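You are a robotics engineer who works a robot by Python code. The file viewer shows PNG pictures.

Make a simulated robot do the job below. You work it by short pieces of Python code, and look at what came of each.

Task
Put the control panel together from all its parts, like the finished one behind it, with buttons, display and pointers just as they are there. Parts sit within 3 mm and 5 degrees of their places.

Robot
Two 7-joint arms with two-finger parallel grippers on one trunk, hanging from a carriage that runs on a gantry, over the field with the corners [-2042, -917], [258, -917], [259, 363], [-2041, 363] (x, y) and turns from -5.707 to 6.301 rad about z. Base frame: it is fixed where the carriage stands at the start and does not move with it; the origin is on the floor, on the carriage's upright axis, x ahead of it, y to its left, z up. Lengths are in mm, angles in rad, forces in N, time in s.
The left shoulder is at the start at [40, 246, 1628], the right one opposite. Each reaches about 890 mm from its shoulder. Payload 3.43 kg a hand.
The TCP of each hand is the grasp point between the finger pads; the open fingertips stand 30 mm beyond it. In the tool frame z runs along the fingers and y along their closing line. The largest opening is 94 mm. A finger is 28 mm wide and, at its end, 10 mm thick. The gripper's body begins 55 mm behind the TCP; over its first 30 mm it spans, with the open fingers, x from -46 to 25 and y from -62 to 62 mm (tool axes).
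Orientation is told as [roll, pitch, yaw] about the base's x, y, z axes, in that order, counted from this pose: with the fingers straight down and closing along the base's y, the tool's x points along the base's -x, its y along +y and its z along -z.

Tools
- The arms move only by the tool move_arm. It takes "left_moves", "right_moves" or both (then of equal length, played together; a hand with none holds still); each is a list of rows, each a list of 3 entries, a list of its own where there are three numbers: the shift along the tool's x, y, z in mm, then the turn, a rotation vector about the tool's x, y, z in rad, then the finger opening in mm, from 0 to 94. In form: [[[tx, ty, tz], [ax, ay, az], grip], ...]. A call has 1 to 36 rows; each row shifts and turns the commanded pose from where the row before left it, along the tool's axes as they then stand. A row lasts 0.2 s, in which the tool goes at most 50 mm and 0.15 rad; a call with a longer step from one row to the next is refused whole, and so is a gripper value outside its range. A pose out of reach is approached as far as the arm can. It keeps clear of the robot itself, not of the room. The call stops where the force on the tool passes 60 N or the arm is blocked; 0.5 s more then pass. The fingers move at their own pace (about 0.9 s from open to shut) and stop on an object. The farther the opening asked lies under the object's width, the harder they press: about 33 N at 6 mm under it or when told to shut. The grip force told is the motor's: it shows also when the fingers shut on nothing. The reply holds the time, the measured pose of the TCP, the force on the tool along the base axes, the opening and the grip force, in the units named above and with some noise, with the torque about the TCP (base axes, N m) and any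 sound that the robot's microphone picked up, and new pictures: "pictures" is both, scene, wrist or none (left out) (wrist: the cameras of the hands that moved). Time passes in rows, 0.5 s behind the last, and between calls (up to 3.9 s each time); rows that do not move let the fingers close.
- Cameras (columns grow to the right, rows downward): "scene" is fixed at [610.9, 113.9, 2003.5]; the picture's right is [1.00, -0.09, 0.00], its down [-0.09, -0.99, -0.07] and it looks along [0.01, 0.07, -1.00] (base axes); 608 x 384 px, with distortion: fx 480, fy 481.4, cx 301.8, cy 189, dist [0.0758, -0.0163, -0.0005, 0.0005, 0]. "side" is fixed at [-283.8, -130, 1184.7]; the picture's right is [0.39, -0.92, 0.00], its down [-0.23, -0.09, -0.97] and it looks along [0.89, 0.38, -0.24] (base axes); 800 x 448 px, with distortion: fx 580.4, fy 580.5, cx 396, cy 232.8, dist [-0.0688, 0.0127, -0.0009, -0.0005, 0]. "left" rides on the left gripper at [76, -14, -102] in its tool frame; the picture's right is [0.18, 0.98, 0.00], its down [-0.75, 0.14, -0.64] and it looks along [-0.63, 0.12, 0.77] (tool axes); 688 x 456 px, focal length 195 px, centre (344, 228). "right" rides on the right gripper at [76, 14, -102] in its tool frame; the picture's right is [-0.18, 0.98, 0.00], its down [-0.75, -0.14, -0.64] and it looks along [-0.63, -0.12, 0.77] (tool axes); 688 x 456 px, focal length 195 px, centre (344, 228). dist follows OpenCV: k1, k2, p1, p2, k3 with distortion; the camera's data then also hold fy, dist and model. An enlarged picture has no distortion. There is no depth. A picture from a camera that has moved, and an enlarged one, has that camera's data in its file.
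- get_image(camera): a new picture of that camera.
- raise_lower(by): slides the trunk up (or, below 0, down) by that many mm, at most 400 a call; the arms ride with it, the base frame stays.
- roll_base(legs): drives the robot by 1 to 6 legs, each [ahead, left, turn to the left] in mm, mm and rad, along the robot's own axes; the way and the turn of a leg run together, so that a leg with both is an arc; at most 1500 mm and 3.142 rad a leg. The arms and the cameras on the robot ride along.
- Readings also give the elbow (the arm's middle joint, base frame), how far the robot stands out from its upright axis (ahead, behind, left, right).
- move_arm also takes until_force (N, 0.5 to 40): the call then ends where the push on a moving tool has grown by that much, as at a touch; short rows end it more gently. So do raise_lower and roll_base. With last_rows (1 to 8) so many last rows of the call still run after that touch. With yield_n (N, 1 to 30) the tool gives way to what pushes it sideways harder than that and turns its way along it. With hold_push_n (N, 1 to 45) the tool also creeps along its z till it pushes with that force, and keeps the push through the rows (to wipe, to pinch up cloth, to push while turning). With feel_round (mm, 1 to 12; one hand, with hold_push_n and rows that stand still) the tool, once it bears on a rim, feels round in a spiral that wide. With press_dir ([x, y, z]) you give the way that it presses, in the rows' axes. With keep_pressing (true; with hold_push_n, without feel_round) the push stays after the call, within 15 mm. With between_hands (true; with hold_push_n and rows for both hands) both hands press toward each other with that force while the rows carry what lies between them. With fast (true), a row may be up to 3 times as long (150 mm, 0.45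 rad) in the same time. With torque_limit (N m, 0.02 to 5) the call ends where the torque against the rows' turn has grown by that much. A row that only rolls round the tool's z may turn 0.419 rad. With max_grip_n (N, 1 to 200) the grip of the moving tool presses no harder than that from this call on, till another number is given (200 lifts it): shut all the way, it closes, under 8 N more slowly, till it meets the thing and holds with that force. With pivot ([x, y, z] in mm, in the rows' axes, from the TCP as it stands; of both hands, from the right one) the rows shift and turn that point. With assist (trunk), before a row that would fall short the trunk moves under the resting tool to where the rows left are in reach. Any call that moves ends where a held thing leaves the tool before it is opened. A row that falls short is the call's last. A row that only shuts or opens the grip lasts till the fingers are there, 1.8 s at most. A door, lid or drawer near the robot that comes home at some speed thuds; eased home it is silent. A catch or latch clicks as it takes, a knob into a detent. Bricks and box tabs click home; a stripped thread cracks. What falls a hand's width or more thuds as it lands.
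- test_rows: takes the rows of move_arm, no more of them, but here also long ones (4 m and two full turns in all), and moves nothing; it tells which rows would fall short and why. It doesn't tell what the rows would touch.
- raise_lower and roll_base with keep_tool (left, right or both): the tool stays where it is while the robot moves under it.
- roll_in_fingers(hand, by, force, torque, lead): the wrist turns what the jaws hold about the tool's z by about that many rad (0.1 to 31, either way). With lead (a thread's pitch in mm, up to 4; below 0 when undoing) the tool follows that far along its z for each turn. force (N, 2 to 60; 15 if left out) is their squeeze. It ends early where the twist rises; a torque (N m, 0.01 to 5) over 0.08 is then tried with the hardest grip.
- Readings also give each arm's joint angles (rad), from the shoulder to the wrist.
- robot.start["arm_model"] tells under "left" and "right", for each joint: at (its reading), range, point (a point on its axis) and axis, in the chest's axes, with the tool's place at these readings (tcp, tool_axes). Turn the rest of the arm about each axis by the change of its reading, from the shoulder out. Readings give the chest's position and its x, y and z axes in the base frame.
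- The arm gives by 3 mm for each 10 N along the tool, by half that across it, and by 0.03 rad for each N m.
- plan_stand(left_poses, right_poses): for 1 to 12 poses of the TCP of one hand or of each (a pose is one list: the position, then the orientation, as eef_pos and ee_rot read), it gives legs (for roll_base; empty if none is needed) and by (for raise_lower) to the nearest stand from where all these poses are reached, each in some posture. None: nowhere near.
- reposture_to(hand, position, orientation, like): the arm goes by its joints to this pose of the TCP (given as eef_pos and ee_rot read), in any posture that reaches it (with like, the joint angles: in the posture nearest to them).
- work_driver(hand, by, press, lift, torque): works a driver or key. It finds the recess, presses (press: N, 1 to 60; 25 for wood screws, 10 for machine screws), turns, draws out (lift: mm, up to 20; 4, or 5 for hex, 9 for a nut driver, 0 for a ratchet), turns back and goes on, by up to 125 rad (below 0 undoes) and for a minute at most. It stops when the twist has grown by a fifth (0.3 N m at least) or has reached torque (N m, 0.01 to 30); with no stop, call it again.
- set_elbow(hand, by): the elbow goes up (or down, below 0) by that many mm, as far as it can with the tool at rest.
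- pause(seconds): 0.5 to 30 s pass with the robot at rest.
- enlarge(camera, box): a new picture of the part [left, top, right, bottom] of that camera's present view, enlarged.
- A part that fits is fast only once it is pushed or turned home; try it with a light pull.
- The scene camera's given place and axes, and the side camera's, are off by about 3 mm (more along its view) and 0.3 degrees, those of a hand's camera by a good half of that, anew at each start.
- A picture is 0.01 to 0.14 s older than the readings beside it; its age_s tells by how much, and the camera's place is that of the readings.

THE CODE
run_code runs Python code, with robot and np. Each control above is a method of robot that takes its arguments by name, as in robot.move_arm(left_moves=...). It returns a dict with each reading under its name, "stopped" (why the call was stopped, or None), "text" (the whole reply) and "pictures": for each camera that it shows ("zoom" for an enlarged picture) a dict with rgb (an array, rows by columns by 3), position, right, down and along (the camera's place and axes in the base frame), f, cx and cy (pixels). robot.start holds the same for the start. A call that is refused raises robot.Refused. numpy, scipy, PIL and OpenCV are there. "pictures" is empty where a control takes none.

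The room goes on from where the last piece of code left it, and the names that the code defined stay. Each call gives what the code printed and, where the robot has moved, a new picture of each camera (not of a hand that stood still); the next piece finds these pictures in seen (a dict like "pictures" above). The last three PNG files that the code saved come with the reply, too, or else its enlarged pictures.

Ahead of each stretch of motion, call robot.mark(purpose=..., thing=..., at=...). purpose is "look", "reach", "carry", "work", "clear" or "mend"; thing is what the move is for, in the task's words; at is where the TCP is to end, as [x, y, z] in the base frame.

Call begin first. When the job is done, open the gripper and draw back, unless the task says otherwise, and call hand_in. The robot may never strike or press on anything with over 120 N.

Request:
begin()

```text
The code runs in /workdir/runs/start0.
time: 0.0
left_eef_pos: [464.9, 412.2, 1145.6]
left_ee_rot: [0.0, -0.001, 0.0]
left_ft_force: [-0.2, 0.1, -0.5]
left_moment: [0.01, -0.01, 0.0]
left_opening: 94.1
left_grasp_force: 0.0
left_joint angles: [0.175, 0.089, 0.318, 1.555, 0.157, -1.752, -0.482]
left_elbow: [131.5, 286.6, 1300.4]
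right_eef_pos: [456.8, -78.9, 1130.5]
right_ee_rot: [0.002, -0.001, 0.0]
right_ft_force: [-0.7, -0.6, 0.6]
right_moment: [-0.02, 0.01, 0.02]
right_opening: 93.9
right_grasp_force: 0.1
right_joint angles: [0.154, -0.066, -0.365, 1.548, -0.047, -1.716, 0.417]
right_elbow: [122.7, -211.2, 1300.4]
trunk travel left (down, up): [-781.0, 0.0]
robot x, y, heading: [0.2, -0.4, 0.001]
stands out: [517.0, 94.0, 474.0, 307.0]
chest position: [-0.1, -1.0, 1627.8]
chest axes: [[1.0, 0.0, 0.0], [0.0, 1.0, 0.0], [0.0, 0.0, 1.0]]
at 0 s; pictures: scene, right, left, side
```

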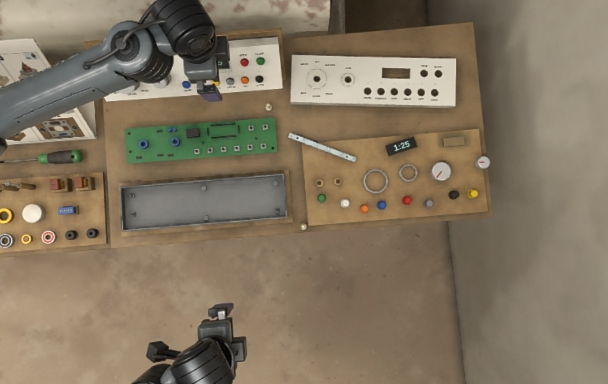

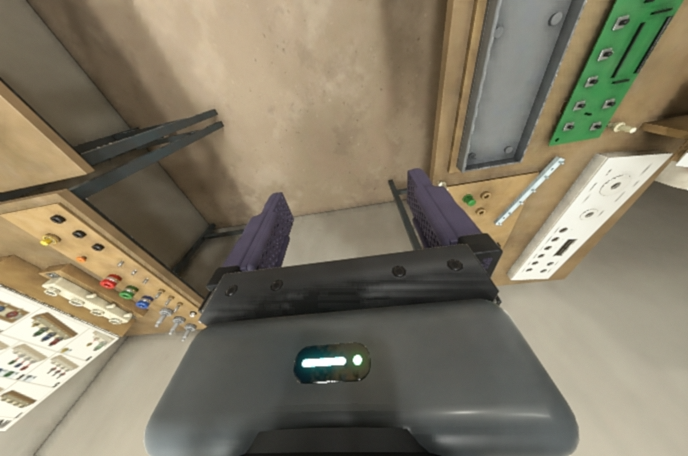

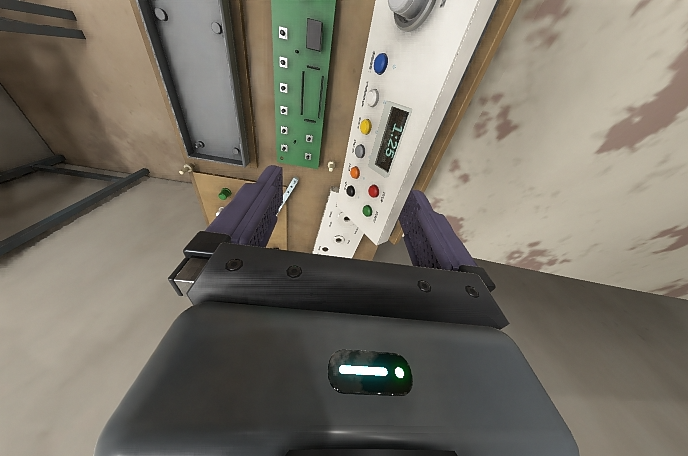

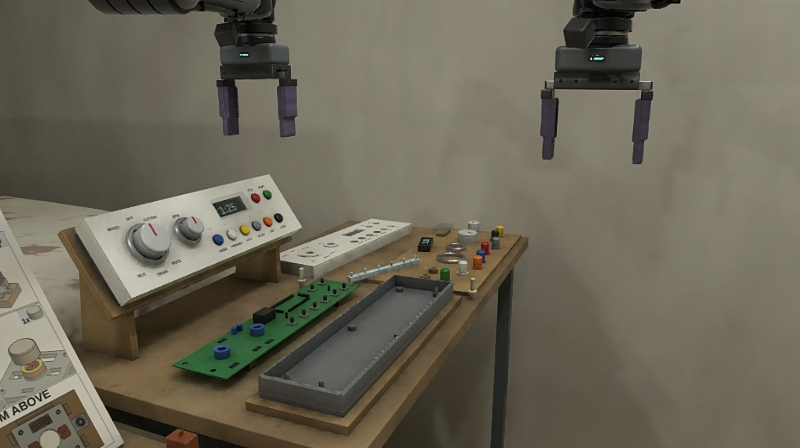

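```python
import numpy as np, cv2
from PIL import Image
print(robot.start.keys())
for k,v in robot.start['pictures'].items():
    print(k, {kk:(vv if kk!='rgb' else vv.shape) for kk,vv in v.items()})
def save(p,name):
    Image.fromarray(p['rgb']).save(name)
r=robot.enlarge(camera='scene', box=[290,120,500,240]); save(r['pictures']['zoom'],'z1.png')
print({kk:(vv if kk!='rgb' else vv.shape) for kk,vv in r['pictures']['zoom'].items()})
r=robot.enlarge(camera='scene', box=[105,110,315,240]); save(r['pictures']['zoom'],'z2.png')
r=robot.enlarge(camera='side', box=[60,160,320,320]); save(r['pictures']['zoom'],'z3.png')
```

```text
dict_keys(['stopped', 'text', 'time', 'left_eef_pos', 'left_ee_rot', 'left_ft_force', 'left_moment', 'left_opening', 'left_grasp_force', 'left_joint angles', 'left_elbow', 'right_eef_pos', 'right_ee_rot', 'right_ft_force', 'right_moment', 'right_opening', 'right_grasp_force', 'right_joint angles', 'right_elbow', 'trunk travel left (down, up)', 'robot x, y, heading', 'stands out', 'chest position', 'chest axes', 'pictures', 'arm_model'])
scene {'position': array([ 610.9,  113.9, 2003.5]), 'right': array([ 0.9962, -0.0873,  0.    ]), 'down': array([-0.0871, -0.9939, -0.0682]), 'along': array([ 0.006 ,  0.068 , -0.9977]), 'f': 480.0, 'cx': 301.8, 'cy': 189.0, 'fy': 481.4, 'dist': array([ 0.0758, -0.0163, -0.0005,  0.0005,  0.    ]), 'model': 'radial', 'age_s': 0.028, 'rgb': (384, 608, 3)}
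right {'position': array([ 381.1,  -64. , 1231.5]), 'right': array([1.848e-01, 9.828e-01, 2.000e-04]), 'down': array([ 0.7533, -0.1417,  0.6422]), 'along': array([ 0.6312, -0.1185, -0.7665]), 'f': 194.7, 'cx': 344.0, 'cy': 228.0, 'age_s': 0.031, 'rgb': (456, 688, 3)}
left {'position': array([ 387.5,  398.1, 1247.4]), 'right': array([-1.831e-01,  9.831e-01,  5.000e-04]), 'down': array([0.754 , 0.1401, 0.6418]), 'along': array([ 0.6309,  0.118 , -0.7669]), 'f': 194.7, 'cx': 344.0, 'cy': 228.0, 'age_s': 0.025, 'rgb': (456, 688, 3)}
side {'position': array([-283.8, -130. , 1184.7]), 'right': array([ 0.3871, -0.922 ,  0.    ]), 'down': array([-0.2254, -0.0946, -0.9697]), 'along': array([ 0.894 ,  0.3754, -0.2445]), 'f': 580.4, 'cx': 396.0, 'cy': 232.8, 'fy': 580.5, 'dist': array([-0.0688,  0.0127, -0.0009, -0.0005,  0.    ]), 'model': 'radial', 'age_s': 0.044, 'rgb': (448, 800, 3)}
{'position': array([ 610.9,  113.9, 2003.5]), 'right': array([ 0.9962, -0.0873,  0.    ]), 'down': array([-0.0871, -0.9939, -0.0682]), 'along': array([ 0.006 ,  0.068 , -0.9977]), 'f': 1406.7, 'cx': 34.5, 'cy': 218.1, 'age_s': 0.028, 'rgb': (384, 608, 3)}
at 0 s; pictures: z1.png, z2.png, z3.png
```

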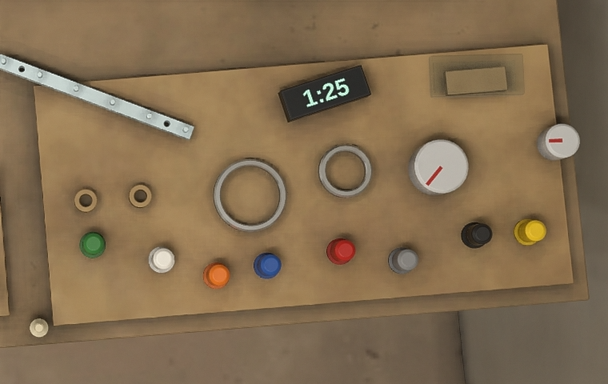

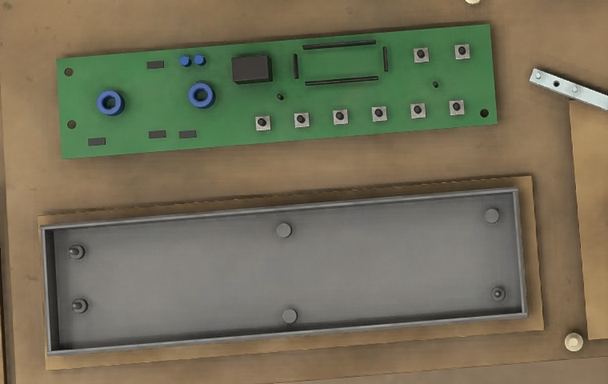

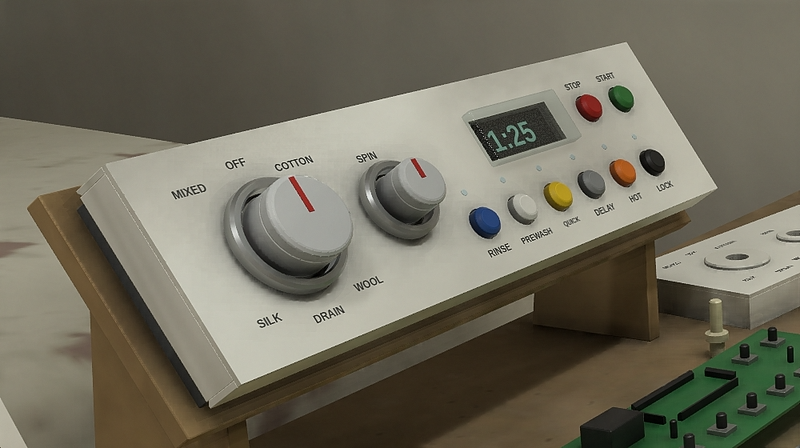

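```python
def zoom(cam,box,name):
    r=robot.enlarge(camera=cam, box=box); p=r['pictures']['zoom']; save(p,name); return p
zoom('side',[340,210,530,316],'z1.png')
zoom('side',[160,260,360,400],'z2.png')
zoom('scene',[280,40,470,130],'z3.png')
```

```text
at 0 s; pictures: z1.png, z2.png, z3.png
```

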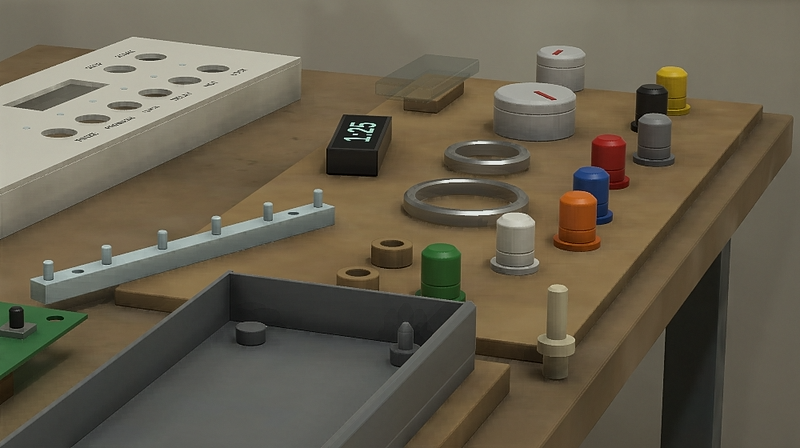

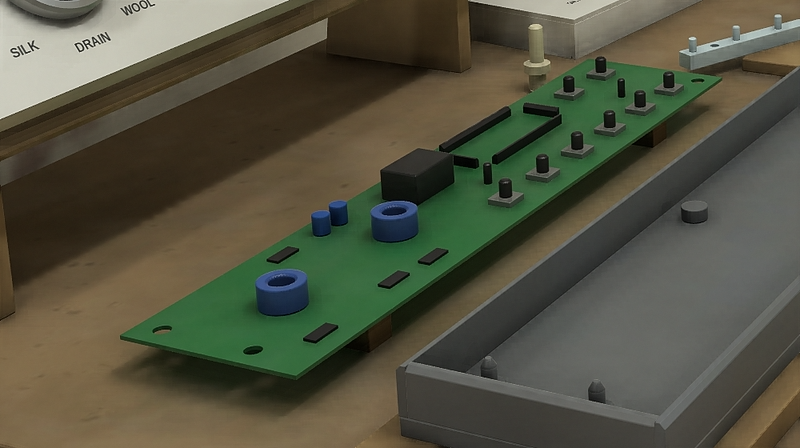

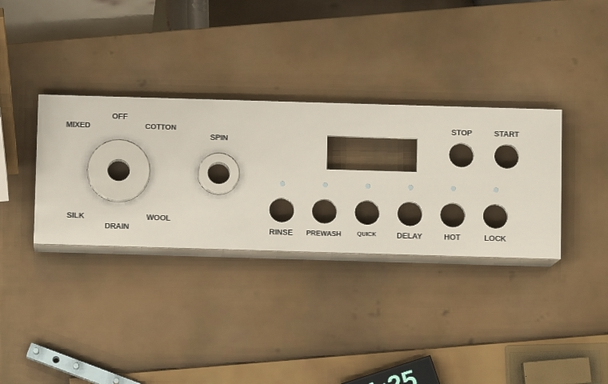

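```python
zoom('scene',[0,20,130,260],'z1.png')
zoom('side',[0,200,200,448],'z2.png')
zoom('scene',[90,20,300,130],'z3.png')
```

```text
at 0 s; pictures: z1.png, z2.png, z3.png
```

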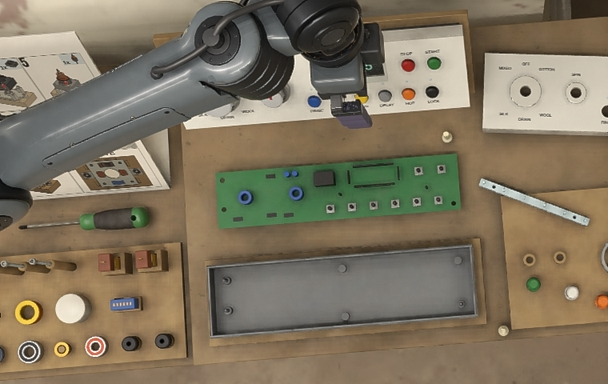

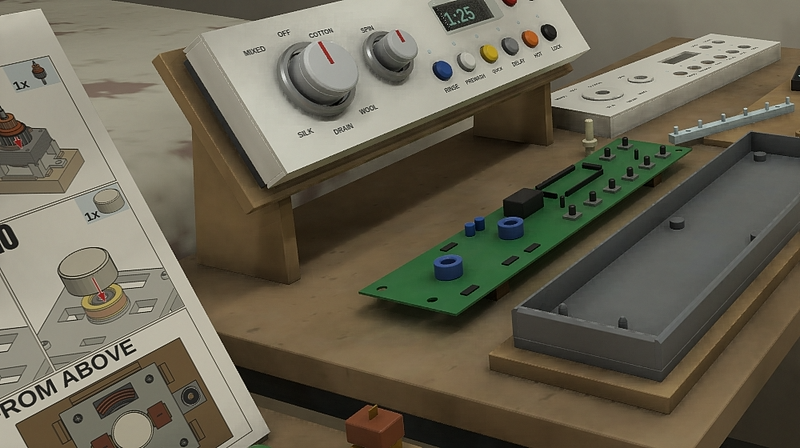

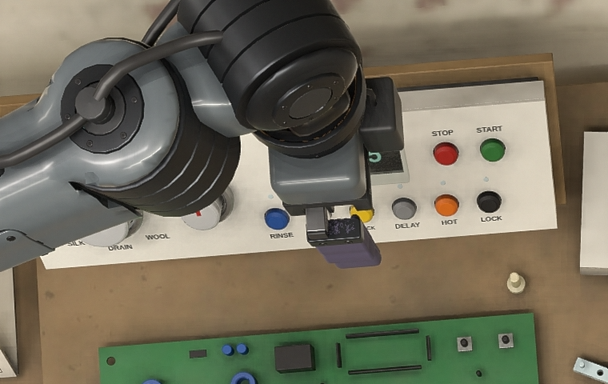

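```python
import pickle, os
Z={}
def zoom(cam,box,name=None,key=None):
    r=robot.enlarge(camera=cam, box=[float(b) for b in box]); p=r['pictures']['zoom']
    if name: save(p,name)
    if key: Z[key]=p
    return p
zoom('side',[400,215,533,290],'z1.png','s_tray')
zoom('side',[330,240,463,315],'z2.png','s_guide')
zoom('side',[240,260,373,335],'z3.png','s_pcb')
for k in Z: print(k,{kk:(vv if kk!='rgb' else vv.shape) for kk,vv in Z[k].items()})
print(robot.start['arm_model'])
```

```text
s_tray {'position': array([-283.8, -130. , 1184.7]), 'right': array([ 0.3871, -0.922 ,  0.    ]), 'down': array([-0.2254, -0.0946, -0.9697]), 'along': array([ 0.894 ,  0.3754, -0.2445]), 'f': 3448.6, 'cx': -21.1, 'cy': 106.1, 'age_s': 0.044, 'rgb': (448, 800, 3)}
s_guide {'position': array([-283.8, -130. , 1184.7]), 'right': array([ 0.3871, -0.922 ,  0.    ]), 'down': array([-0.2254, -0.0946, -0.9697]), 'along': array([ 0.894 ,  0.3754, -0.2445]), 'f': 3456.6, 'cx': 396.8, 'cy': -43.0, 'age_s': 0.044, 'rgb': (448, 800, 3)}
s_pcb {'position': array([-283.8, -130. , 1184.7]), 'right': array([ 0.3871, -0.922 ,  0.    ]), 'down': array([-0.2254, -0.0946, -0.9697]), 'along': array([ 0.894 ,  0.3754, -0.2445]), 'f': 3432.9, 'cx': 932.5, 'cy': -161.2, 'age_s': 0.044, 'rgb': (448, 800, 3)}
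{'left': {'at': [0.17523, 0.08831, 0.3173, 1.55544, 0.15691, -1.75161, -0.48223], 'range': [[-1.15192, 2.96706], [-0.40143, 2.56563], [-2.56563, 2.56563], [0.03491, 2.51327], [-1.46608, 1.46608], [-2.00713, 2.00713], [-3.00197, 3.00197]], 'point': [[40.0, 173.2, 0.0], [40.0, 246.2, 0.0], [57.6, 255.1, -99.7], [127.9, 285.8, -326.3], [397.1, 376.7, -306.7], [465.2, 412.4, -292.7], [465.2, 412.4, -347.7]], 'axis': [[0.0, -1.0, 0.0], [0.9847, 0.0, 0.1743], [-0.1736, -0.0882, 0.9809], [0.3218, -0.9464, -0.0281], [-0.1594, -0.0834, 0.9837], [0.4638, -0.886, 0.0], [0.0, 0.0, 1.0]], 'slides': [False, False, False, False, False, False, False], 'tcp': [465.2, 412.4, -482.7], 'tool_axes': [[-1.0, 0.0001, 0.0], [0.0001, 1.0, 0.0], [0.0, 0.0, -1.0]]}, 'right': {'at': [0.15411, -0.06667, -0.36477, 1.54741, -0.0466, -1.71514, 0.41678], 'range': [[-1.15192, 2.96706], [-0.40143, 2.56563], [-2.56563, 2.56563], [0.03491, 2.51327], [-1.46608, 1.46608], [-2.00713, 2.00713], [-3.00197, 3.00197]], 'point': [[40.0, -173.2, 0.0], [40.0, -246.2, 0.0], [55.6, -239.4, -100.2], [120.6, -212.5, -328.8], [385.9, -109.5, -319.1], [456.7, -78.2, -307.8], [456.7, -78.2, -362.8]], 'axis': [[0.0, -1.0, 0.0], [-0.9881, 0.0, -0.1535], [0.1532, 0.0666, -0.986], [0.3621, -0.9321, -0.0067], [0.1316, 0.0582, -0.9896], [0.4047, -0.9144, 0.0], [0.0, 0.0, -1.0]], 'slides': [False, False, False, False, False, False, False], 'tcp': [456.7, -78.2, -497.8], 'tool_axes': [[-1.0, 0.0001, 0.0], [0.0001, 1.0, 0.0], [0.0, 0.0, -1.0]]}}
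at 0 s; pictures: z1.png, z2.png, z3.png
```

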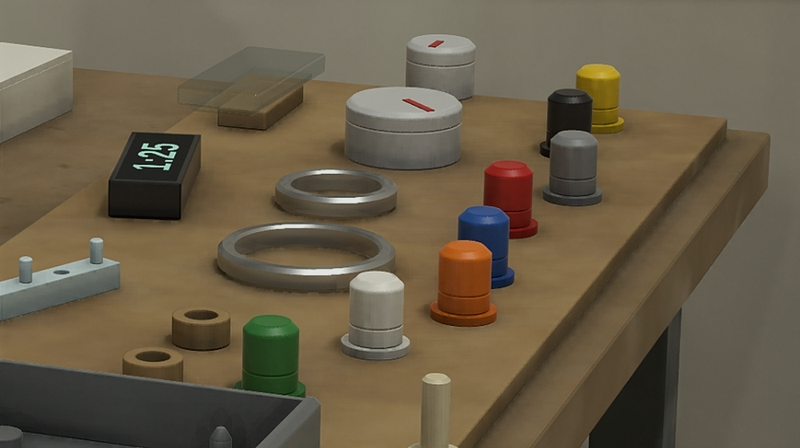

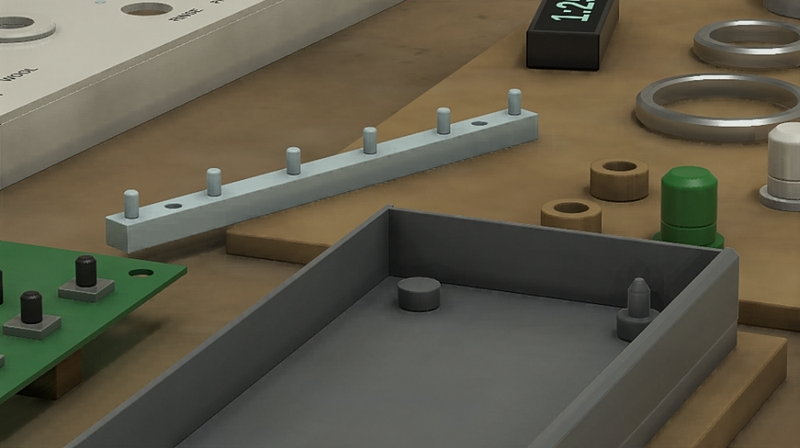

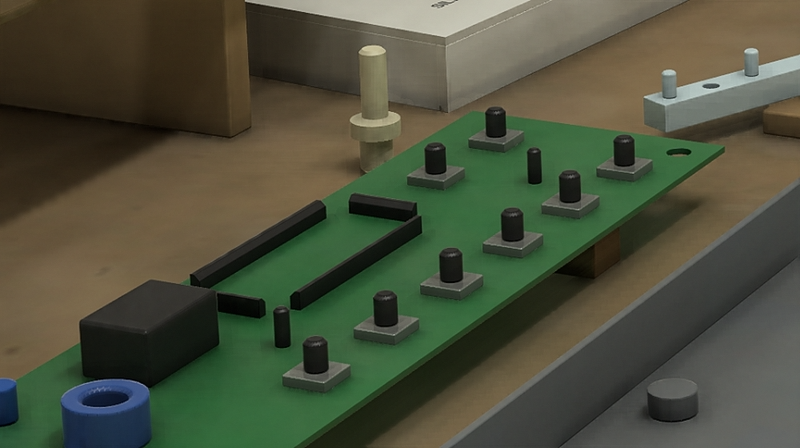

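```python
import time
def mosaic(cam, box, scale=6.0, tile=None):
    # returns a pinhole picture dict covering box (orig px)
    W,H={'scene':(608,384),'side':(800,448),'left':(688,456),'right':(688,456)}[cam]
    tw,th=W/scale,H/scale
    l,t,r,b=box
    xs=np.arange(l,r,tw*0.9); ys=np.arange(t,b,th*0.9)
    tiles=[]
    for y in ys:
        for x in xs:
            x0=min(x,W-tw); y0=min(y,H-th)
            tiles.append(zoom(cam,[x0,y0,x0+tw,y0+th]))
    f0={'scene':480,'side':580.4,'left':194.7,'right':194.7}[cam]
    F=f0*scale
    # extents in normalized coords
    ex=[]
    for p in tiles:
        h,w=p['rgb'].shape[:2]
        ex.append([(-p['cx'])/p['f'],(-p['cy'])/p['f'],(w-p['cx'])/p['f'],(h-p['cy'])/p['f']])
    ex=np.array(ex); x0,y0=ex[:,0].min(),ex[:,1].min(); x1,y1=ex[:,2].max(),ex[:,3].max()
    Wm,Hm=int((x1-x0)*F),int((y1-y0)*F); cx,cy=-x0*F,-y0*F
    acc=np.zeros((Hm,Wm,3),np.float32); wt=np.zeros((Hm,Wm),np.float32)
    for p in tiles:
        s=F/p['f']; M=np.array([[s,0,cx-s*p['cx']],[0,s,cy-s*p['cy']]])
        h,w=p['rgb'].shape[:2]
        wx=np.minimum(np.arange(w)+0.01,np.arange(w)[::-1]+0.01).clip(0,20); wy=np.minimum(np.arange(h)+0.01,np.arange(h)[::-1]+0.01).clip(0,20)
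        ww=(wy[:,None]*wx[None,:]).astype(np.float32)
        wi=cv2.warpAffine(ww,M,(Wm,Hm),flags=cv2.INTER_LINEAR)
        im=cv2.warpAffine(p['rgb'].astype(np.float32),M,(Wm,Hm),flags=cv2.INTER_CUBIC,borderMode=cv2.BORDER_REPLICATE)
        acc+=im*wi[...,None]; wt+=wi
    out=(acc/np.maximum(wt,1e-6)[...,None]).clip(0,255).astype(np.uint8)
    q={k:tiles[0][k] for k in ['position','right','down','along']}
    q.update(f=F,cx=cx,cy=cy,rgb=out,cam=cam)
    return q
t=time.time()
SC0=mosaic('scene',[90,20,500,250]); print(SC0['rgb'].shape,time.time()-t)
SD0=mosaic('side',[50,160,540,440]); print(SD0['rgb'].shape,time.time()-t)
save(SC0,'SC0.png'); save(SD0,'SD0.png')
print(os.getcwd())
```

```text
(1409, 2762, 3) 39.78048777580261
(1787, 3801, 3) 109.01568841934204
/workdir/runs/start0
at 0 s; pictures: none, as the robot has not moved
```

```python
def crop(p,box,name,scale=None,marks=None,grid=None,gamma=None,lines=None):
    l,t,r,b=[int(round(v)) for v in box]
    H,W=p['rgb'].shape[:2]
    if scale is None: scale=min(1100/(r-l),800/(b-t))
    M=np.array([[scale,0,-l*scale+ (scale-1)/2],[0,scale,-t*scale+(scale-1)/2]])
    im=cv2.warpAffine(p['rgb'],M,(int((r-l)*scale),int((b-t)*scale)),flags=cv2.INTER_CUBIC if scale>=1 else cv2.INTER_AREA)
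    if gamma: im=(255*(im/255.)**gamma).astype(np.uint8)
    im=np.ascontiguousarray(im)
    if grid is None:
        grid=[g for g in [5,10,20,25,50,100,200,500] if g*scale>=55][0]
    T=lambda u,v:(u*scale+M[0,2],v*scale+M[1,2])
    for u in range((l//grid+1)*grid,r,grid):
        x=int(round(T(u,0)[0])); cv2.line(im,(x,0),(x,8),(255,255,0),1); cv2.putText(im,str(u),(x-14,20),0,0.38,(255,255,0),1,cv2.LINE_AA)
    for v in range((t//grid+1)*grid,b,grid):
        y=int(round(T(0,v)[1])); cv2.line(im,(0,y),(8,y),(255,255,0),1); cv2.putText(im,str(v),(10,y+4),0,0.38,(255,255,0),1,cv2.LINE_AA)
    if marks is not None:
        for m in marks:
            x,y=T(m[0],m[1]); 
            if abs(x)<1e4 and abs(y)<1e4: cv2.drawMarker(im,(int(round(x)),int(round(y))),(255,0,255),cv2.MARKER_CROSS,9,1)
    if lines is not None:
        for L in lines:
            pts=np.array([T(*m) for m in L]); cv2.polylines(im,[np.round(pts*16).astype(np.int32)],False,(255,0,255),1,cv2.LINE_AA,4)
    Image.fromarray(im).save(name)
crop(SC0,[0,0,2762,1409],'a.png',scale=0.5)
crop(SD0,[0,0,3801,1787],'b.png',scale=0.4)
```

```text
at 0 s; pictures: a.png, b.png
```

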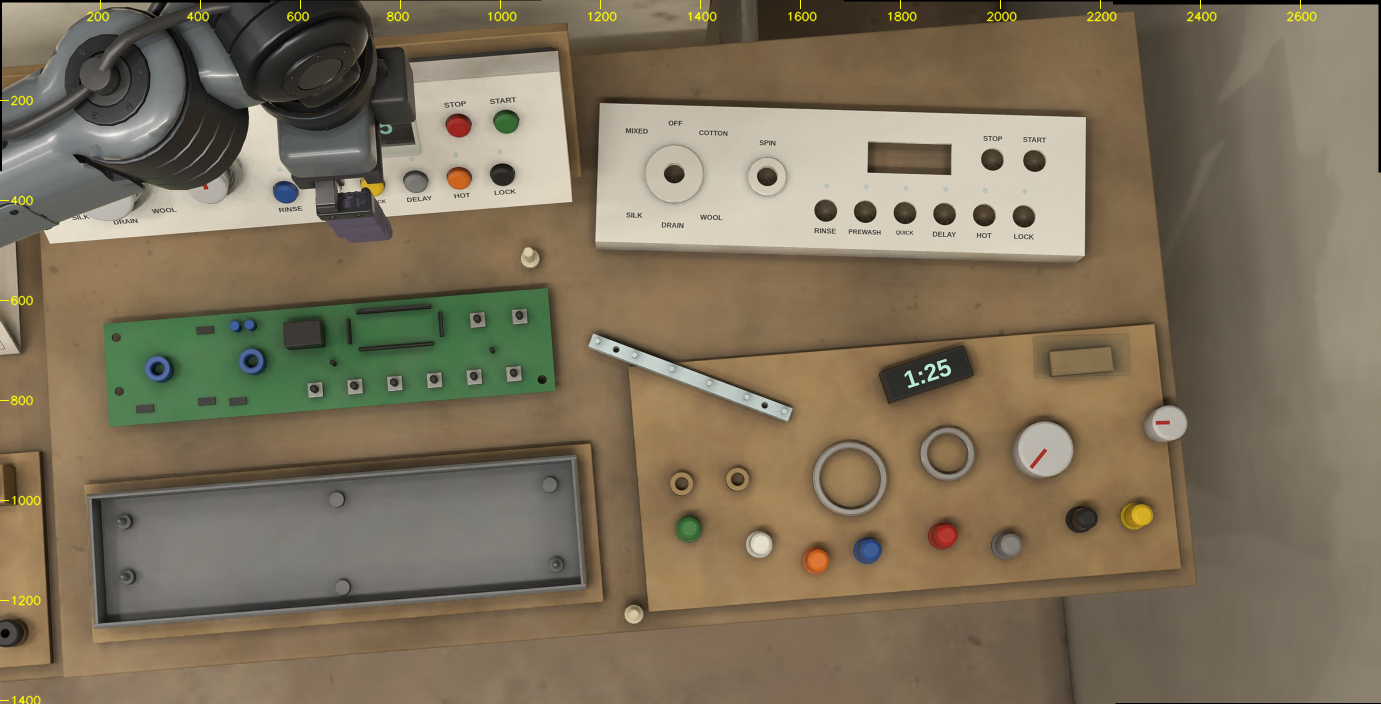

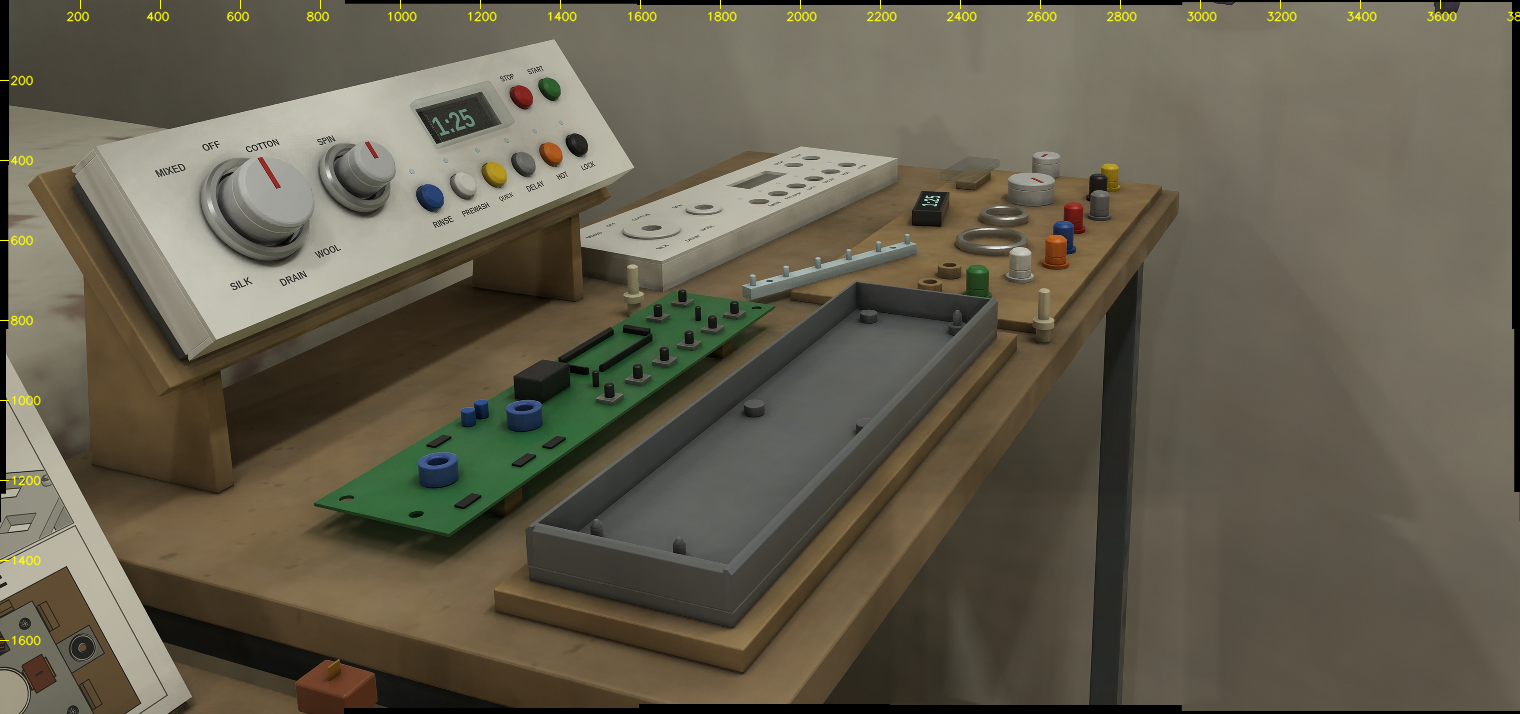

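```python
crop(SD0,[1480,630,1780,830],'a.png',gamma=0.8)
crop(SD0,[2330,690,2730,900],'b.png',gamma=0.8)
crop(SD0,[150,80,1620,920],'c.png',gamma=0.9,scale=1)
```

```text
at 0 s; pictures: a.png, b.png, c.png
```

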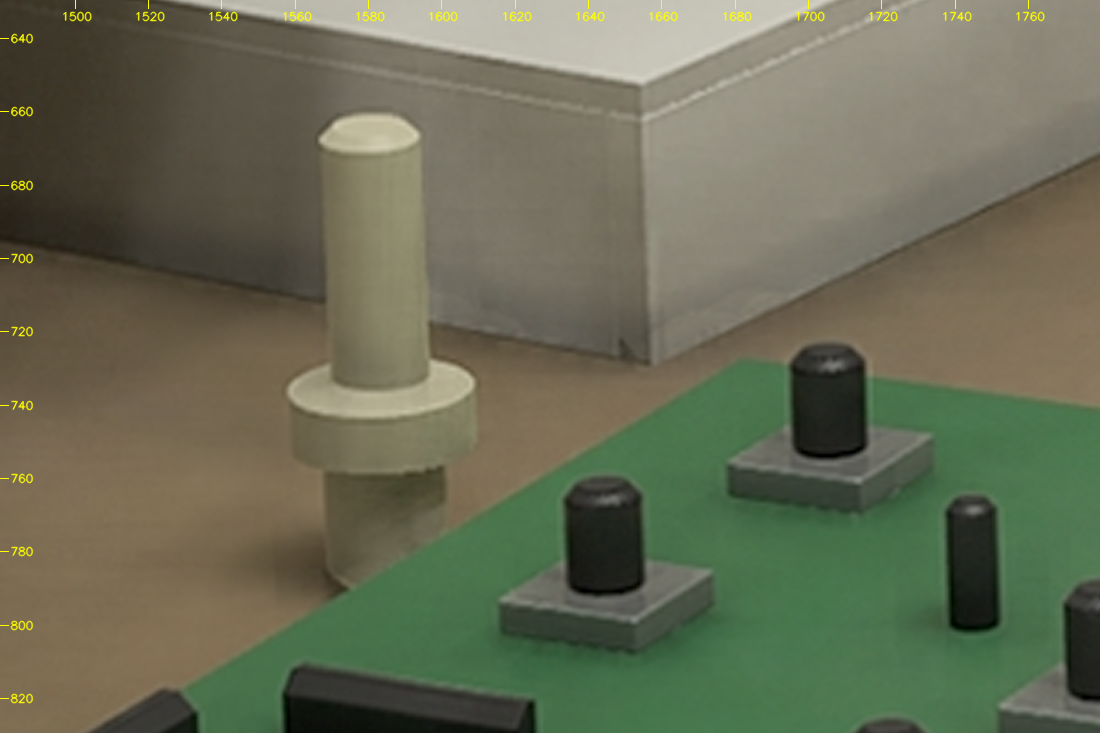

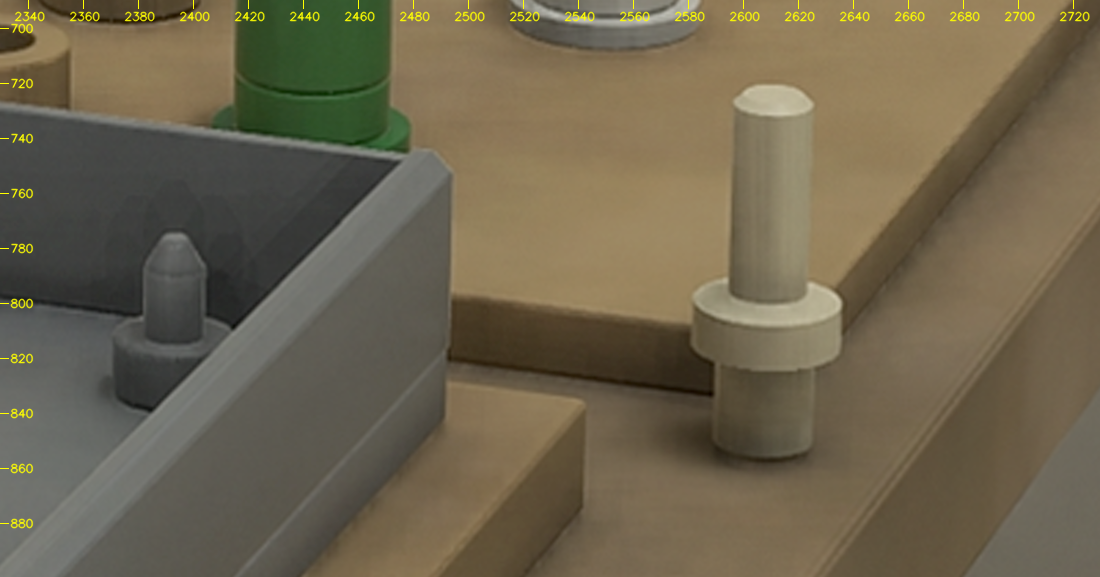

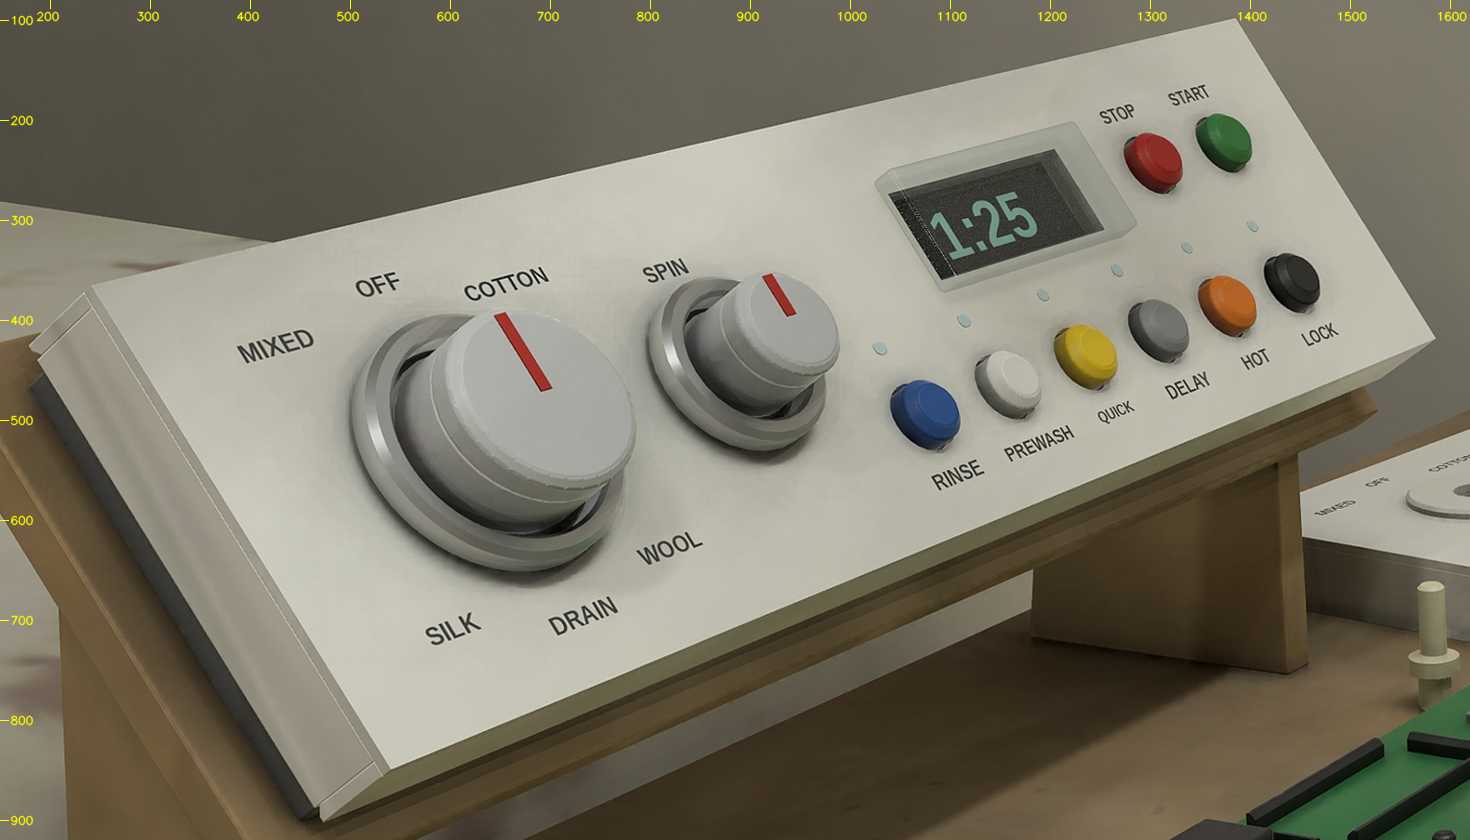

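```python
crop(SD0,[2260,360,2720,600],'a.png',gamma=0.8)
crop(SD0,[1000,180,1320,400],'b.png',gamma=0.9)
crop(SC0,[2030,640,2400,920],'c.png',gamma=0.9)
```

```text
at 0 s; pictures: a.png, b.png, c.png
```

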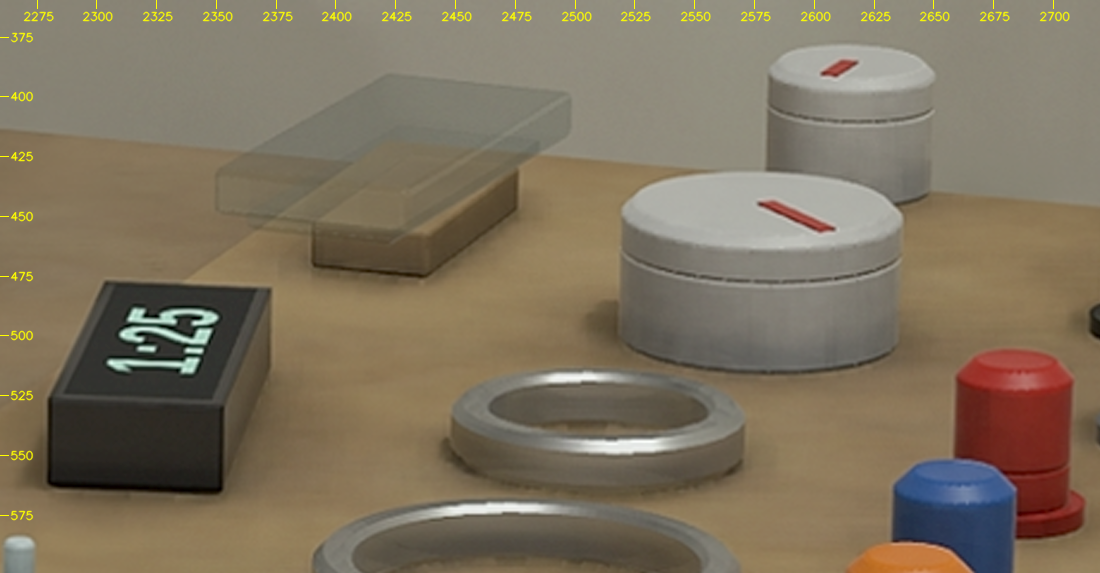

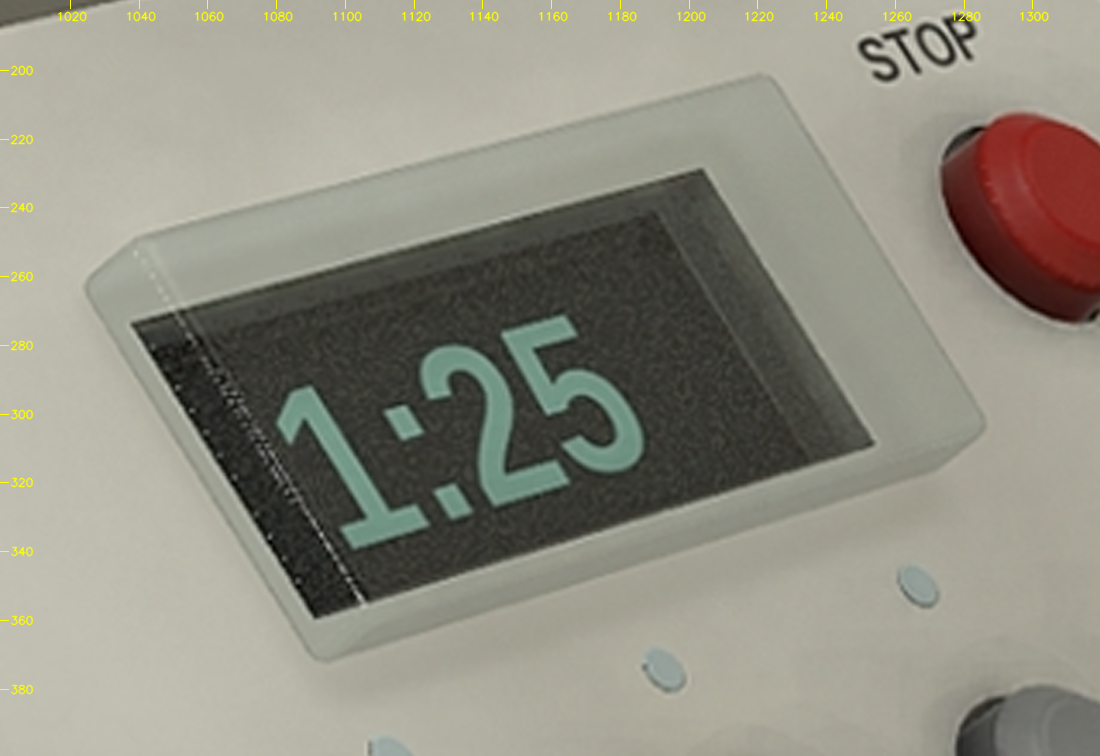

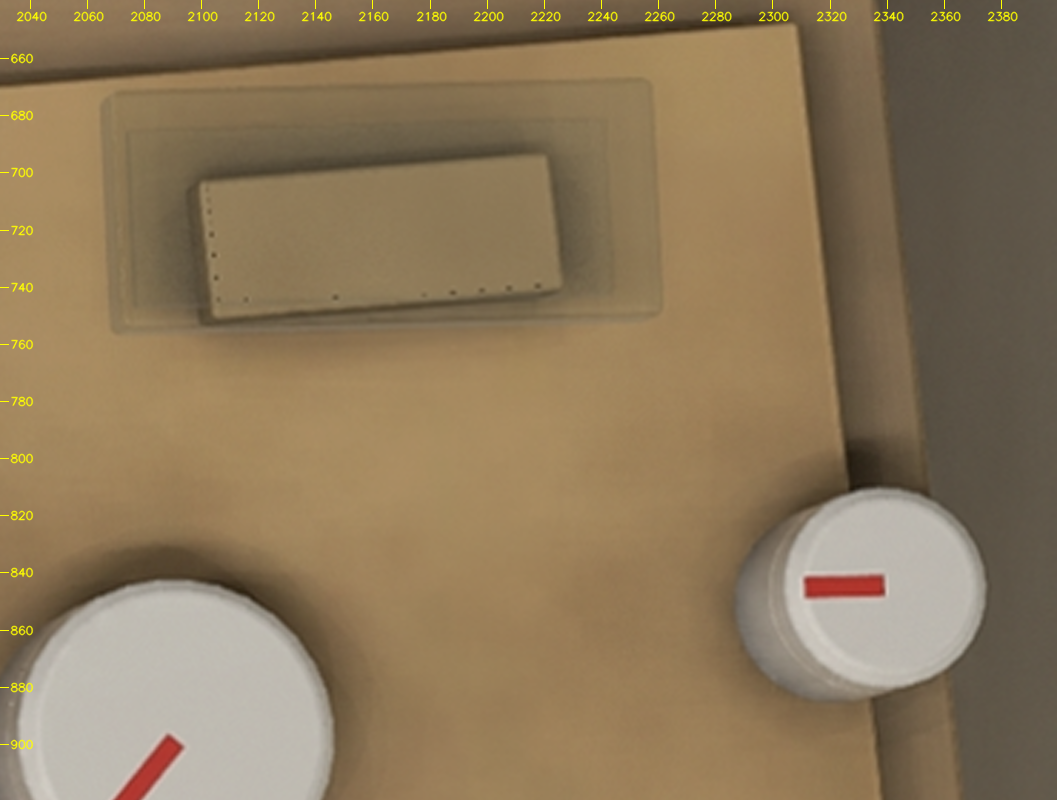

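```python
from scipy.spatial.transform import Rotation as Rot
from scipy.optimize import least_squares
np.set_printoptions(precision=2,suppress=True,linewidth=160)
def camR(p):
    R=np.array([p['right'],p['down'],p['along']],float).T
    U,S,Vt=np.linalg.svd(R); return U@Vt
def ray(p,uv):
    d=camR(p)@np.array([(uv[0]-p['cx'])/p['f'],(uv[1]-p['cy'])/p['f'],1.0]); return np.array(p['position'],float),d/np.linalg.norm(d)
def proj(p,X):
    X=np.asarray(X,float); c=(X-p['position'])@camR(p)
    return np.stack([p['cx']+p['f']*c[...,0]/c[...,2],p['cy']+p['f']*c[...,1]/c[...,2]],-1)
def onz(p,uv,z):
    o,d=ray(p,uv); return o+d*(z-o[2])/d[2]
def tri(*obs):
    A=np.zeros((3,3)); b=np.zeros(3); rs=[ray(p,uv) for p,uv in obs]
    for o,d in rs:
        M=np.eye(3)-np.outer(d,d); A+=M; b+=M@o
    X=np.linalg.solve(A,b)
    return X,[float(np.linalg.norm(np.cross(X-o,d))) for o,d in rs]
pts={'pcbTL':((208,648),(785,1257)),'pcbBL':((218,853),(1125,1337)),'pcbBR':((1111,779),(1937,768)),'pcbTR':((1095,577),(1680,728)),
'fasBL':((1191,483),(1654,652)),'fasBR':((2169,512),(2243,393)),'fasTR':((2172,234),(2002,368)),
'sh1':((1058,503),(1580,665)),'sh2':((1267,1228),(2611,726)),
'knobS':((2339,846),(2615,389)),'knobB':((2091,897),(2578,446)),
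'trayBR':((2361,1136),(2903,465)),'hbaseBL':((186,1283),(1858,1628)),'hbaseBR':((1206,1202),(2542,836)),
'mBR':((1144,403),(1584,418)),'mBL':((100,488),(538,850)),'red':((1890,1070),(2683,513))}
for k,(a,b) in pts.items():
    X,e=tri((SC0,a),(SD0,b)); print(k,X,np.round(e,1))
```

```text
pcbTL [206.06 374.69 852.03] [1.9 1.9]
pcbBL [205.64 290.31 852.26] [1. 1.]
pcbBR [565.54 290.15 852.34] [2.3 2.3]
pcbTR [565.47 373.5  853.23] [3.3 3.3]
fasBL [607.43 406.81 860.48] [3.4 3.4]
fasBR [997.78 361.71 862.72] [4.9 4.9]
fasTR [1012.26  476.03  859.77] [5.1 5.1]
sh1 [554.03 400.02 872.79] [3.2 3.2]
sh2 [612.67 105.2  874.77] [2.2 2.2]
knobS [1049.44  221.23  866.34] [4.9 4.9]
knobB [949.11 208.76 867.03] [4.1 4.1]
trayBR [1053.31  105.59  845.56] [4.5 4.5]
hbaseBL [180.61 118.69 846.47] [0. 0.]
hbaseBR [589.3  117.38 848.66] [2.2 2.2]
mBR [592.51 419.31 937.05] [3.3 3.3]
mBL [198.31 420.39 935.75] [2.3 2.3]
red [862.4  146.93 869.21] [3.6 3.6]
at 0 s; pictures: none, as the robot has not moved
```

```python
t=time.time()
L0=mosaic('left',[130,0,470,270],scale=4); print(L0['rgb'].shape,time.time()-t)
R0=mosaic('right',[400,0,688,290],scale=4); print(R0['rgb'].shape,time.time()-t)
save(L0,'L0.png'); save(R0,'R0.png')
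crop(L0,[0,0,L0['rgb'].shape[1],L0['rgb'].shape[0]],'a.png',scale=0.8)
crop(R0,[0,0,R0['rgb'].shape[1],R0['rgb'].shape[0]],'b.png',scale=0.8)
for k in ['position','right','down','along']: print(L0[k],robot.start['pictures']['left'][k])
```

```text
(1276, 1926, 3) 14.290288925170898
(1276, 1151, 3) 22.00603675842285
[ 387.5  398.1 1247.4] [ 387.5  398.1 1247.4]
[-0.18  0.98  0.  ] [-0.18  0.98  0.  ]
[0.75 0.14 0.64] [0.75 0.14 0.64]
[ 0.63  0.12 -0.77] [ 0.63  0.12 -0.77]
at 0 s; pictures: R0.png, a.png, b.png
```

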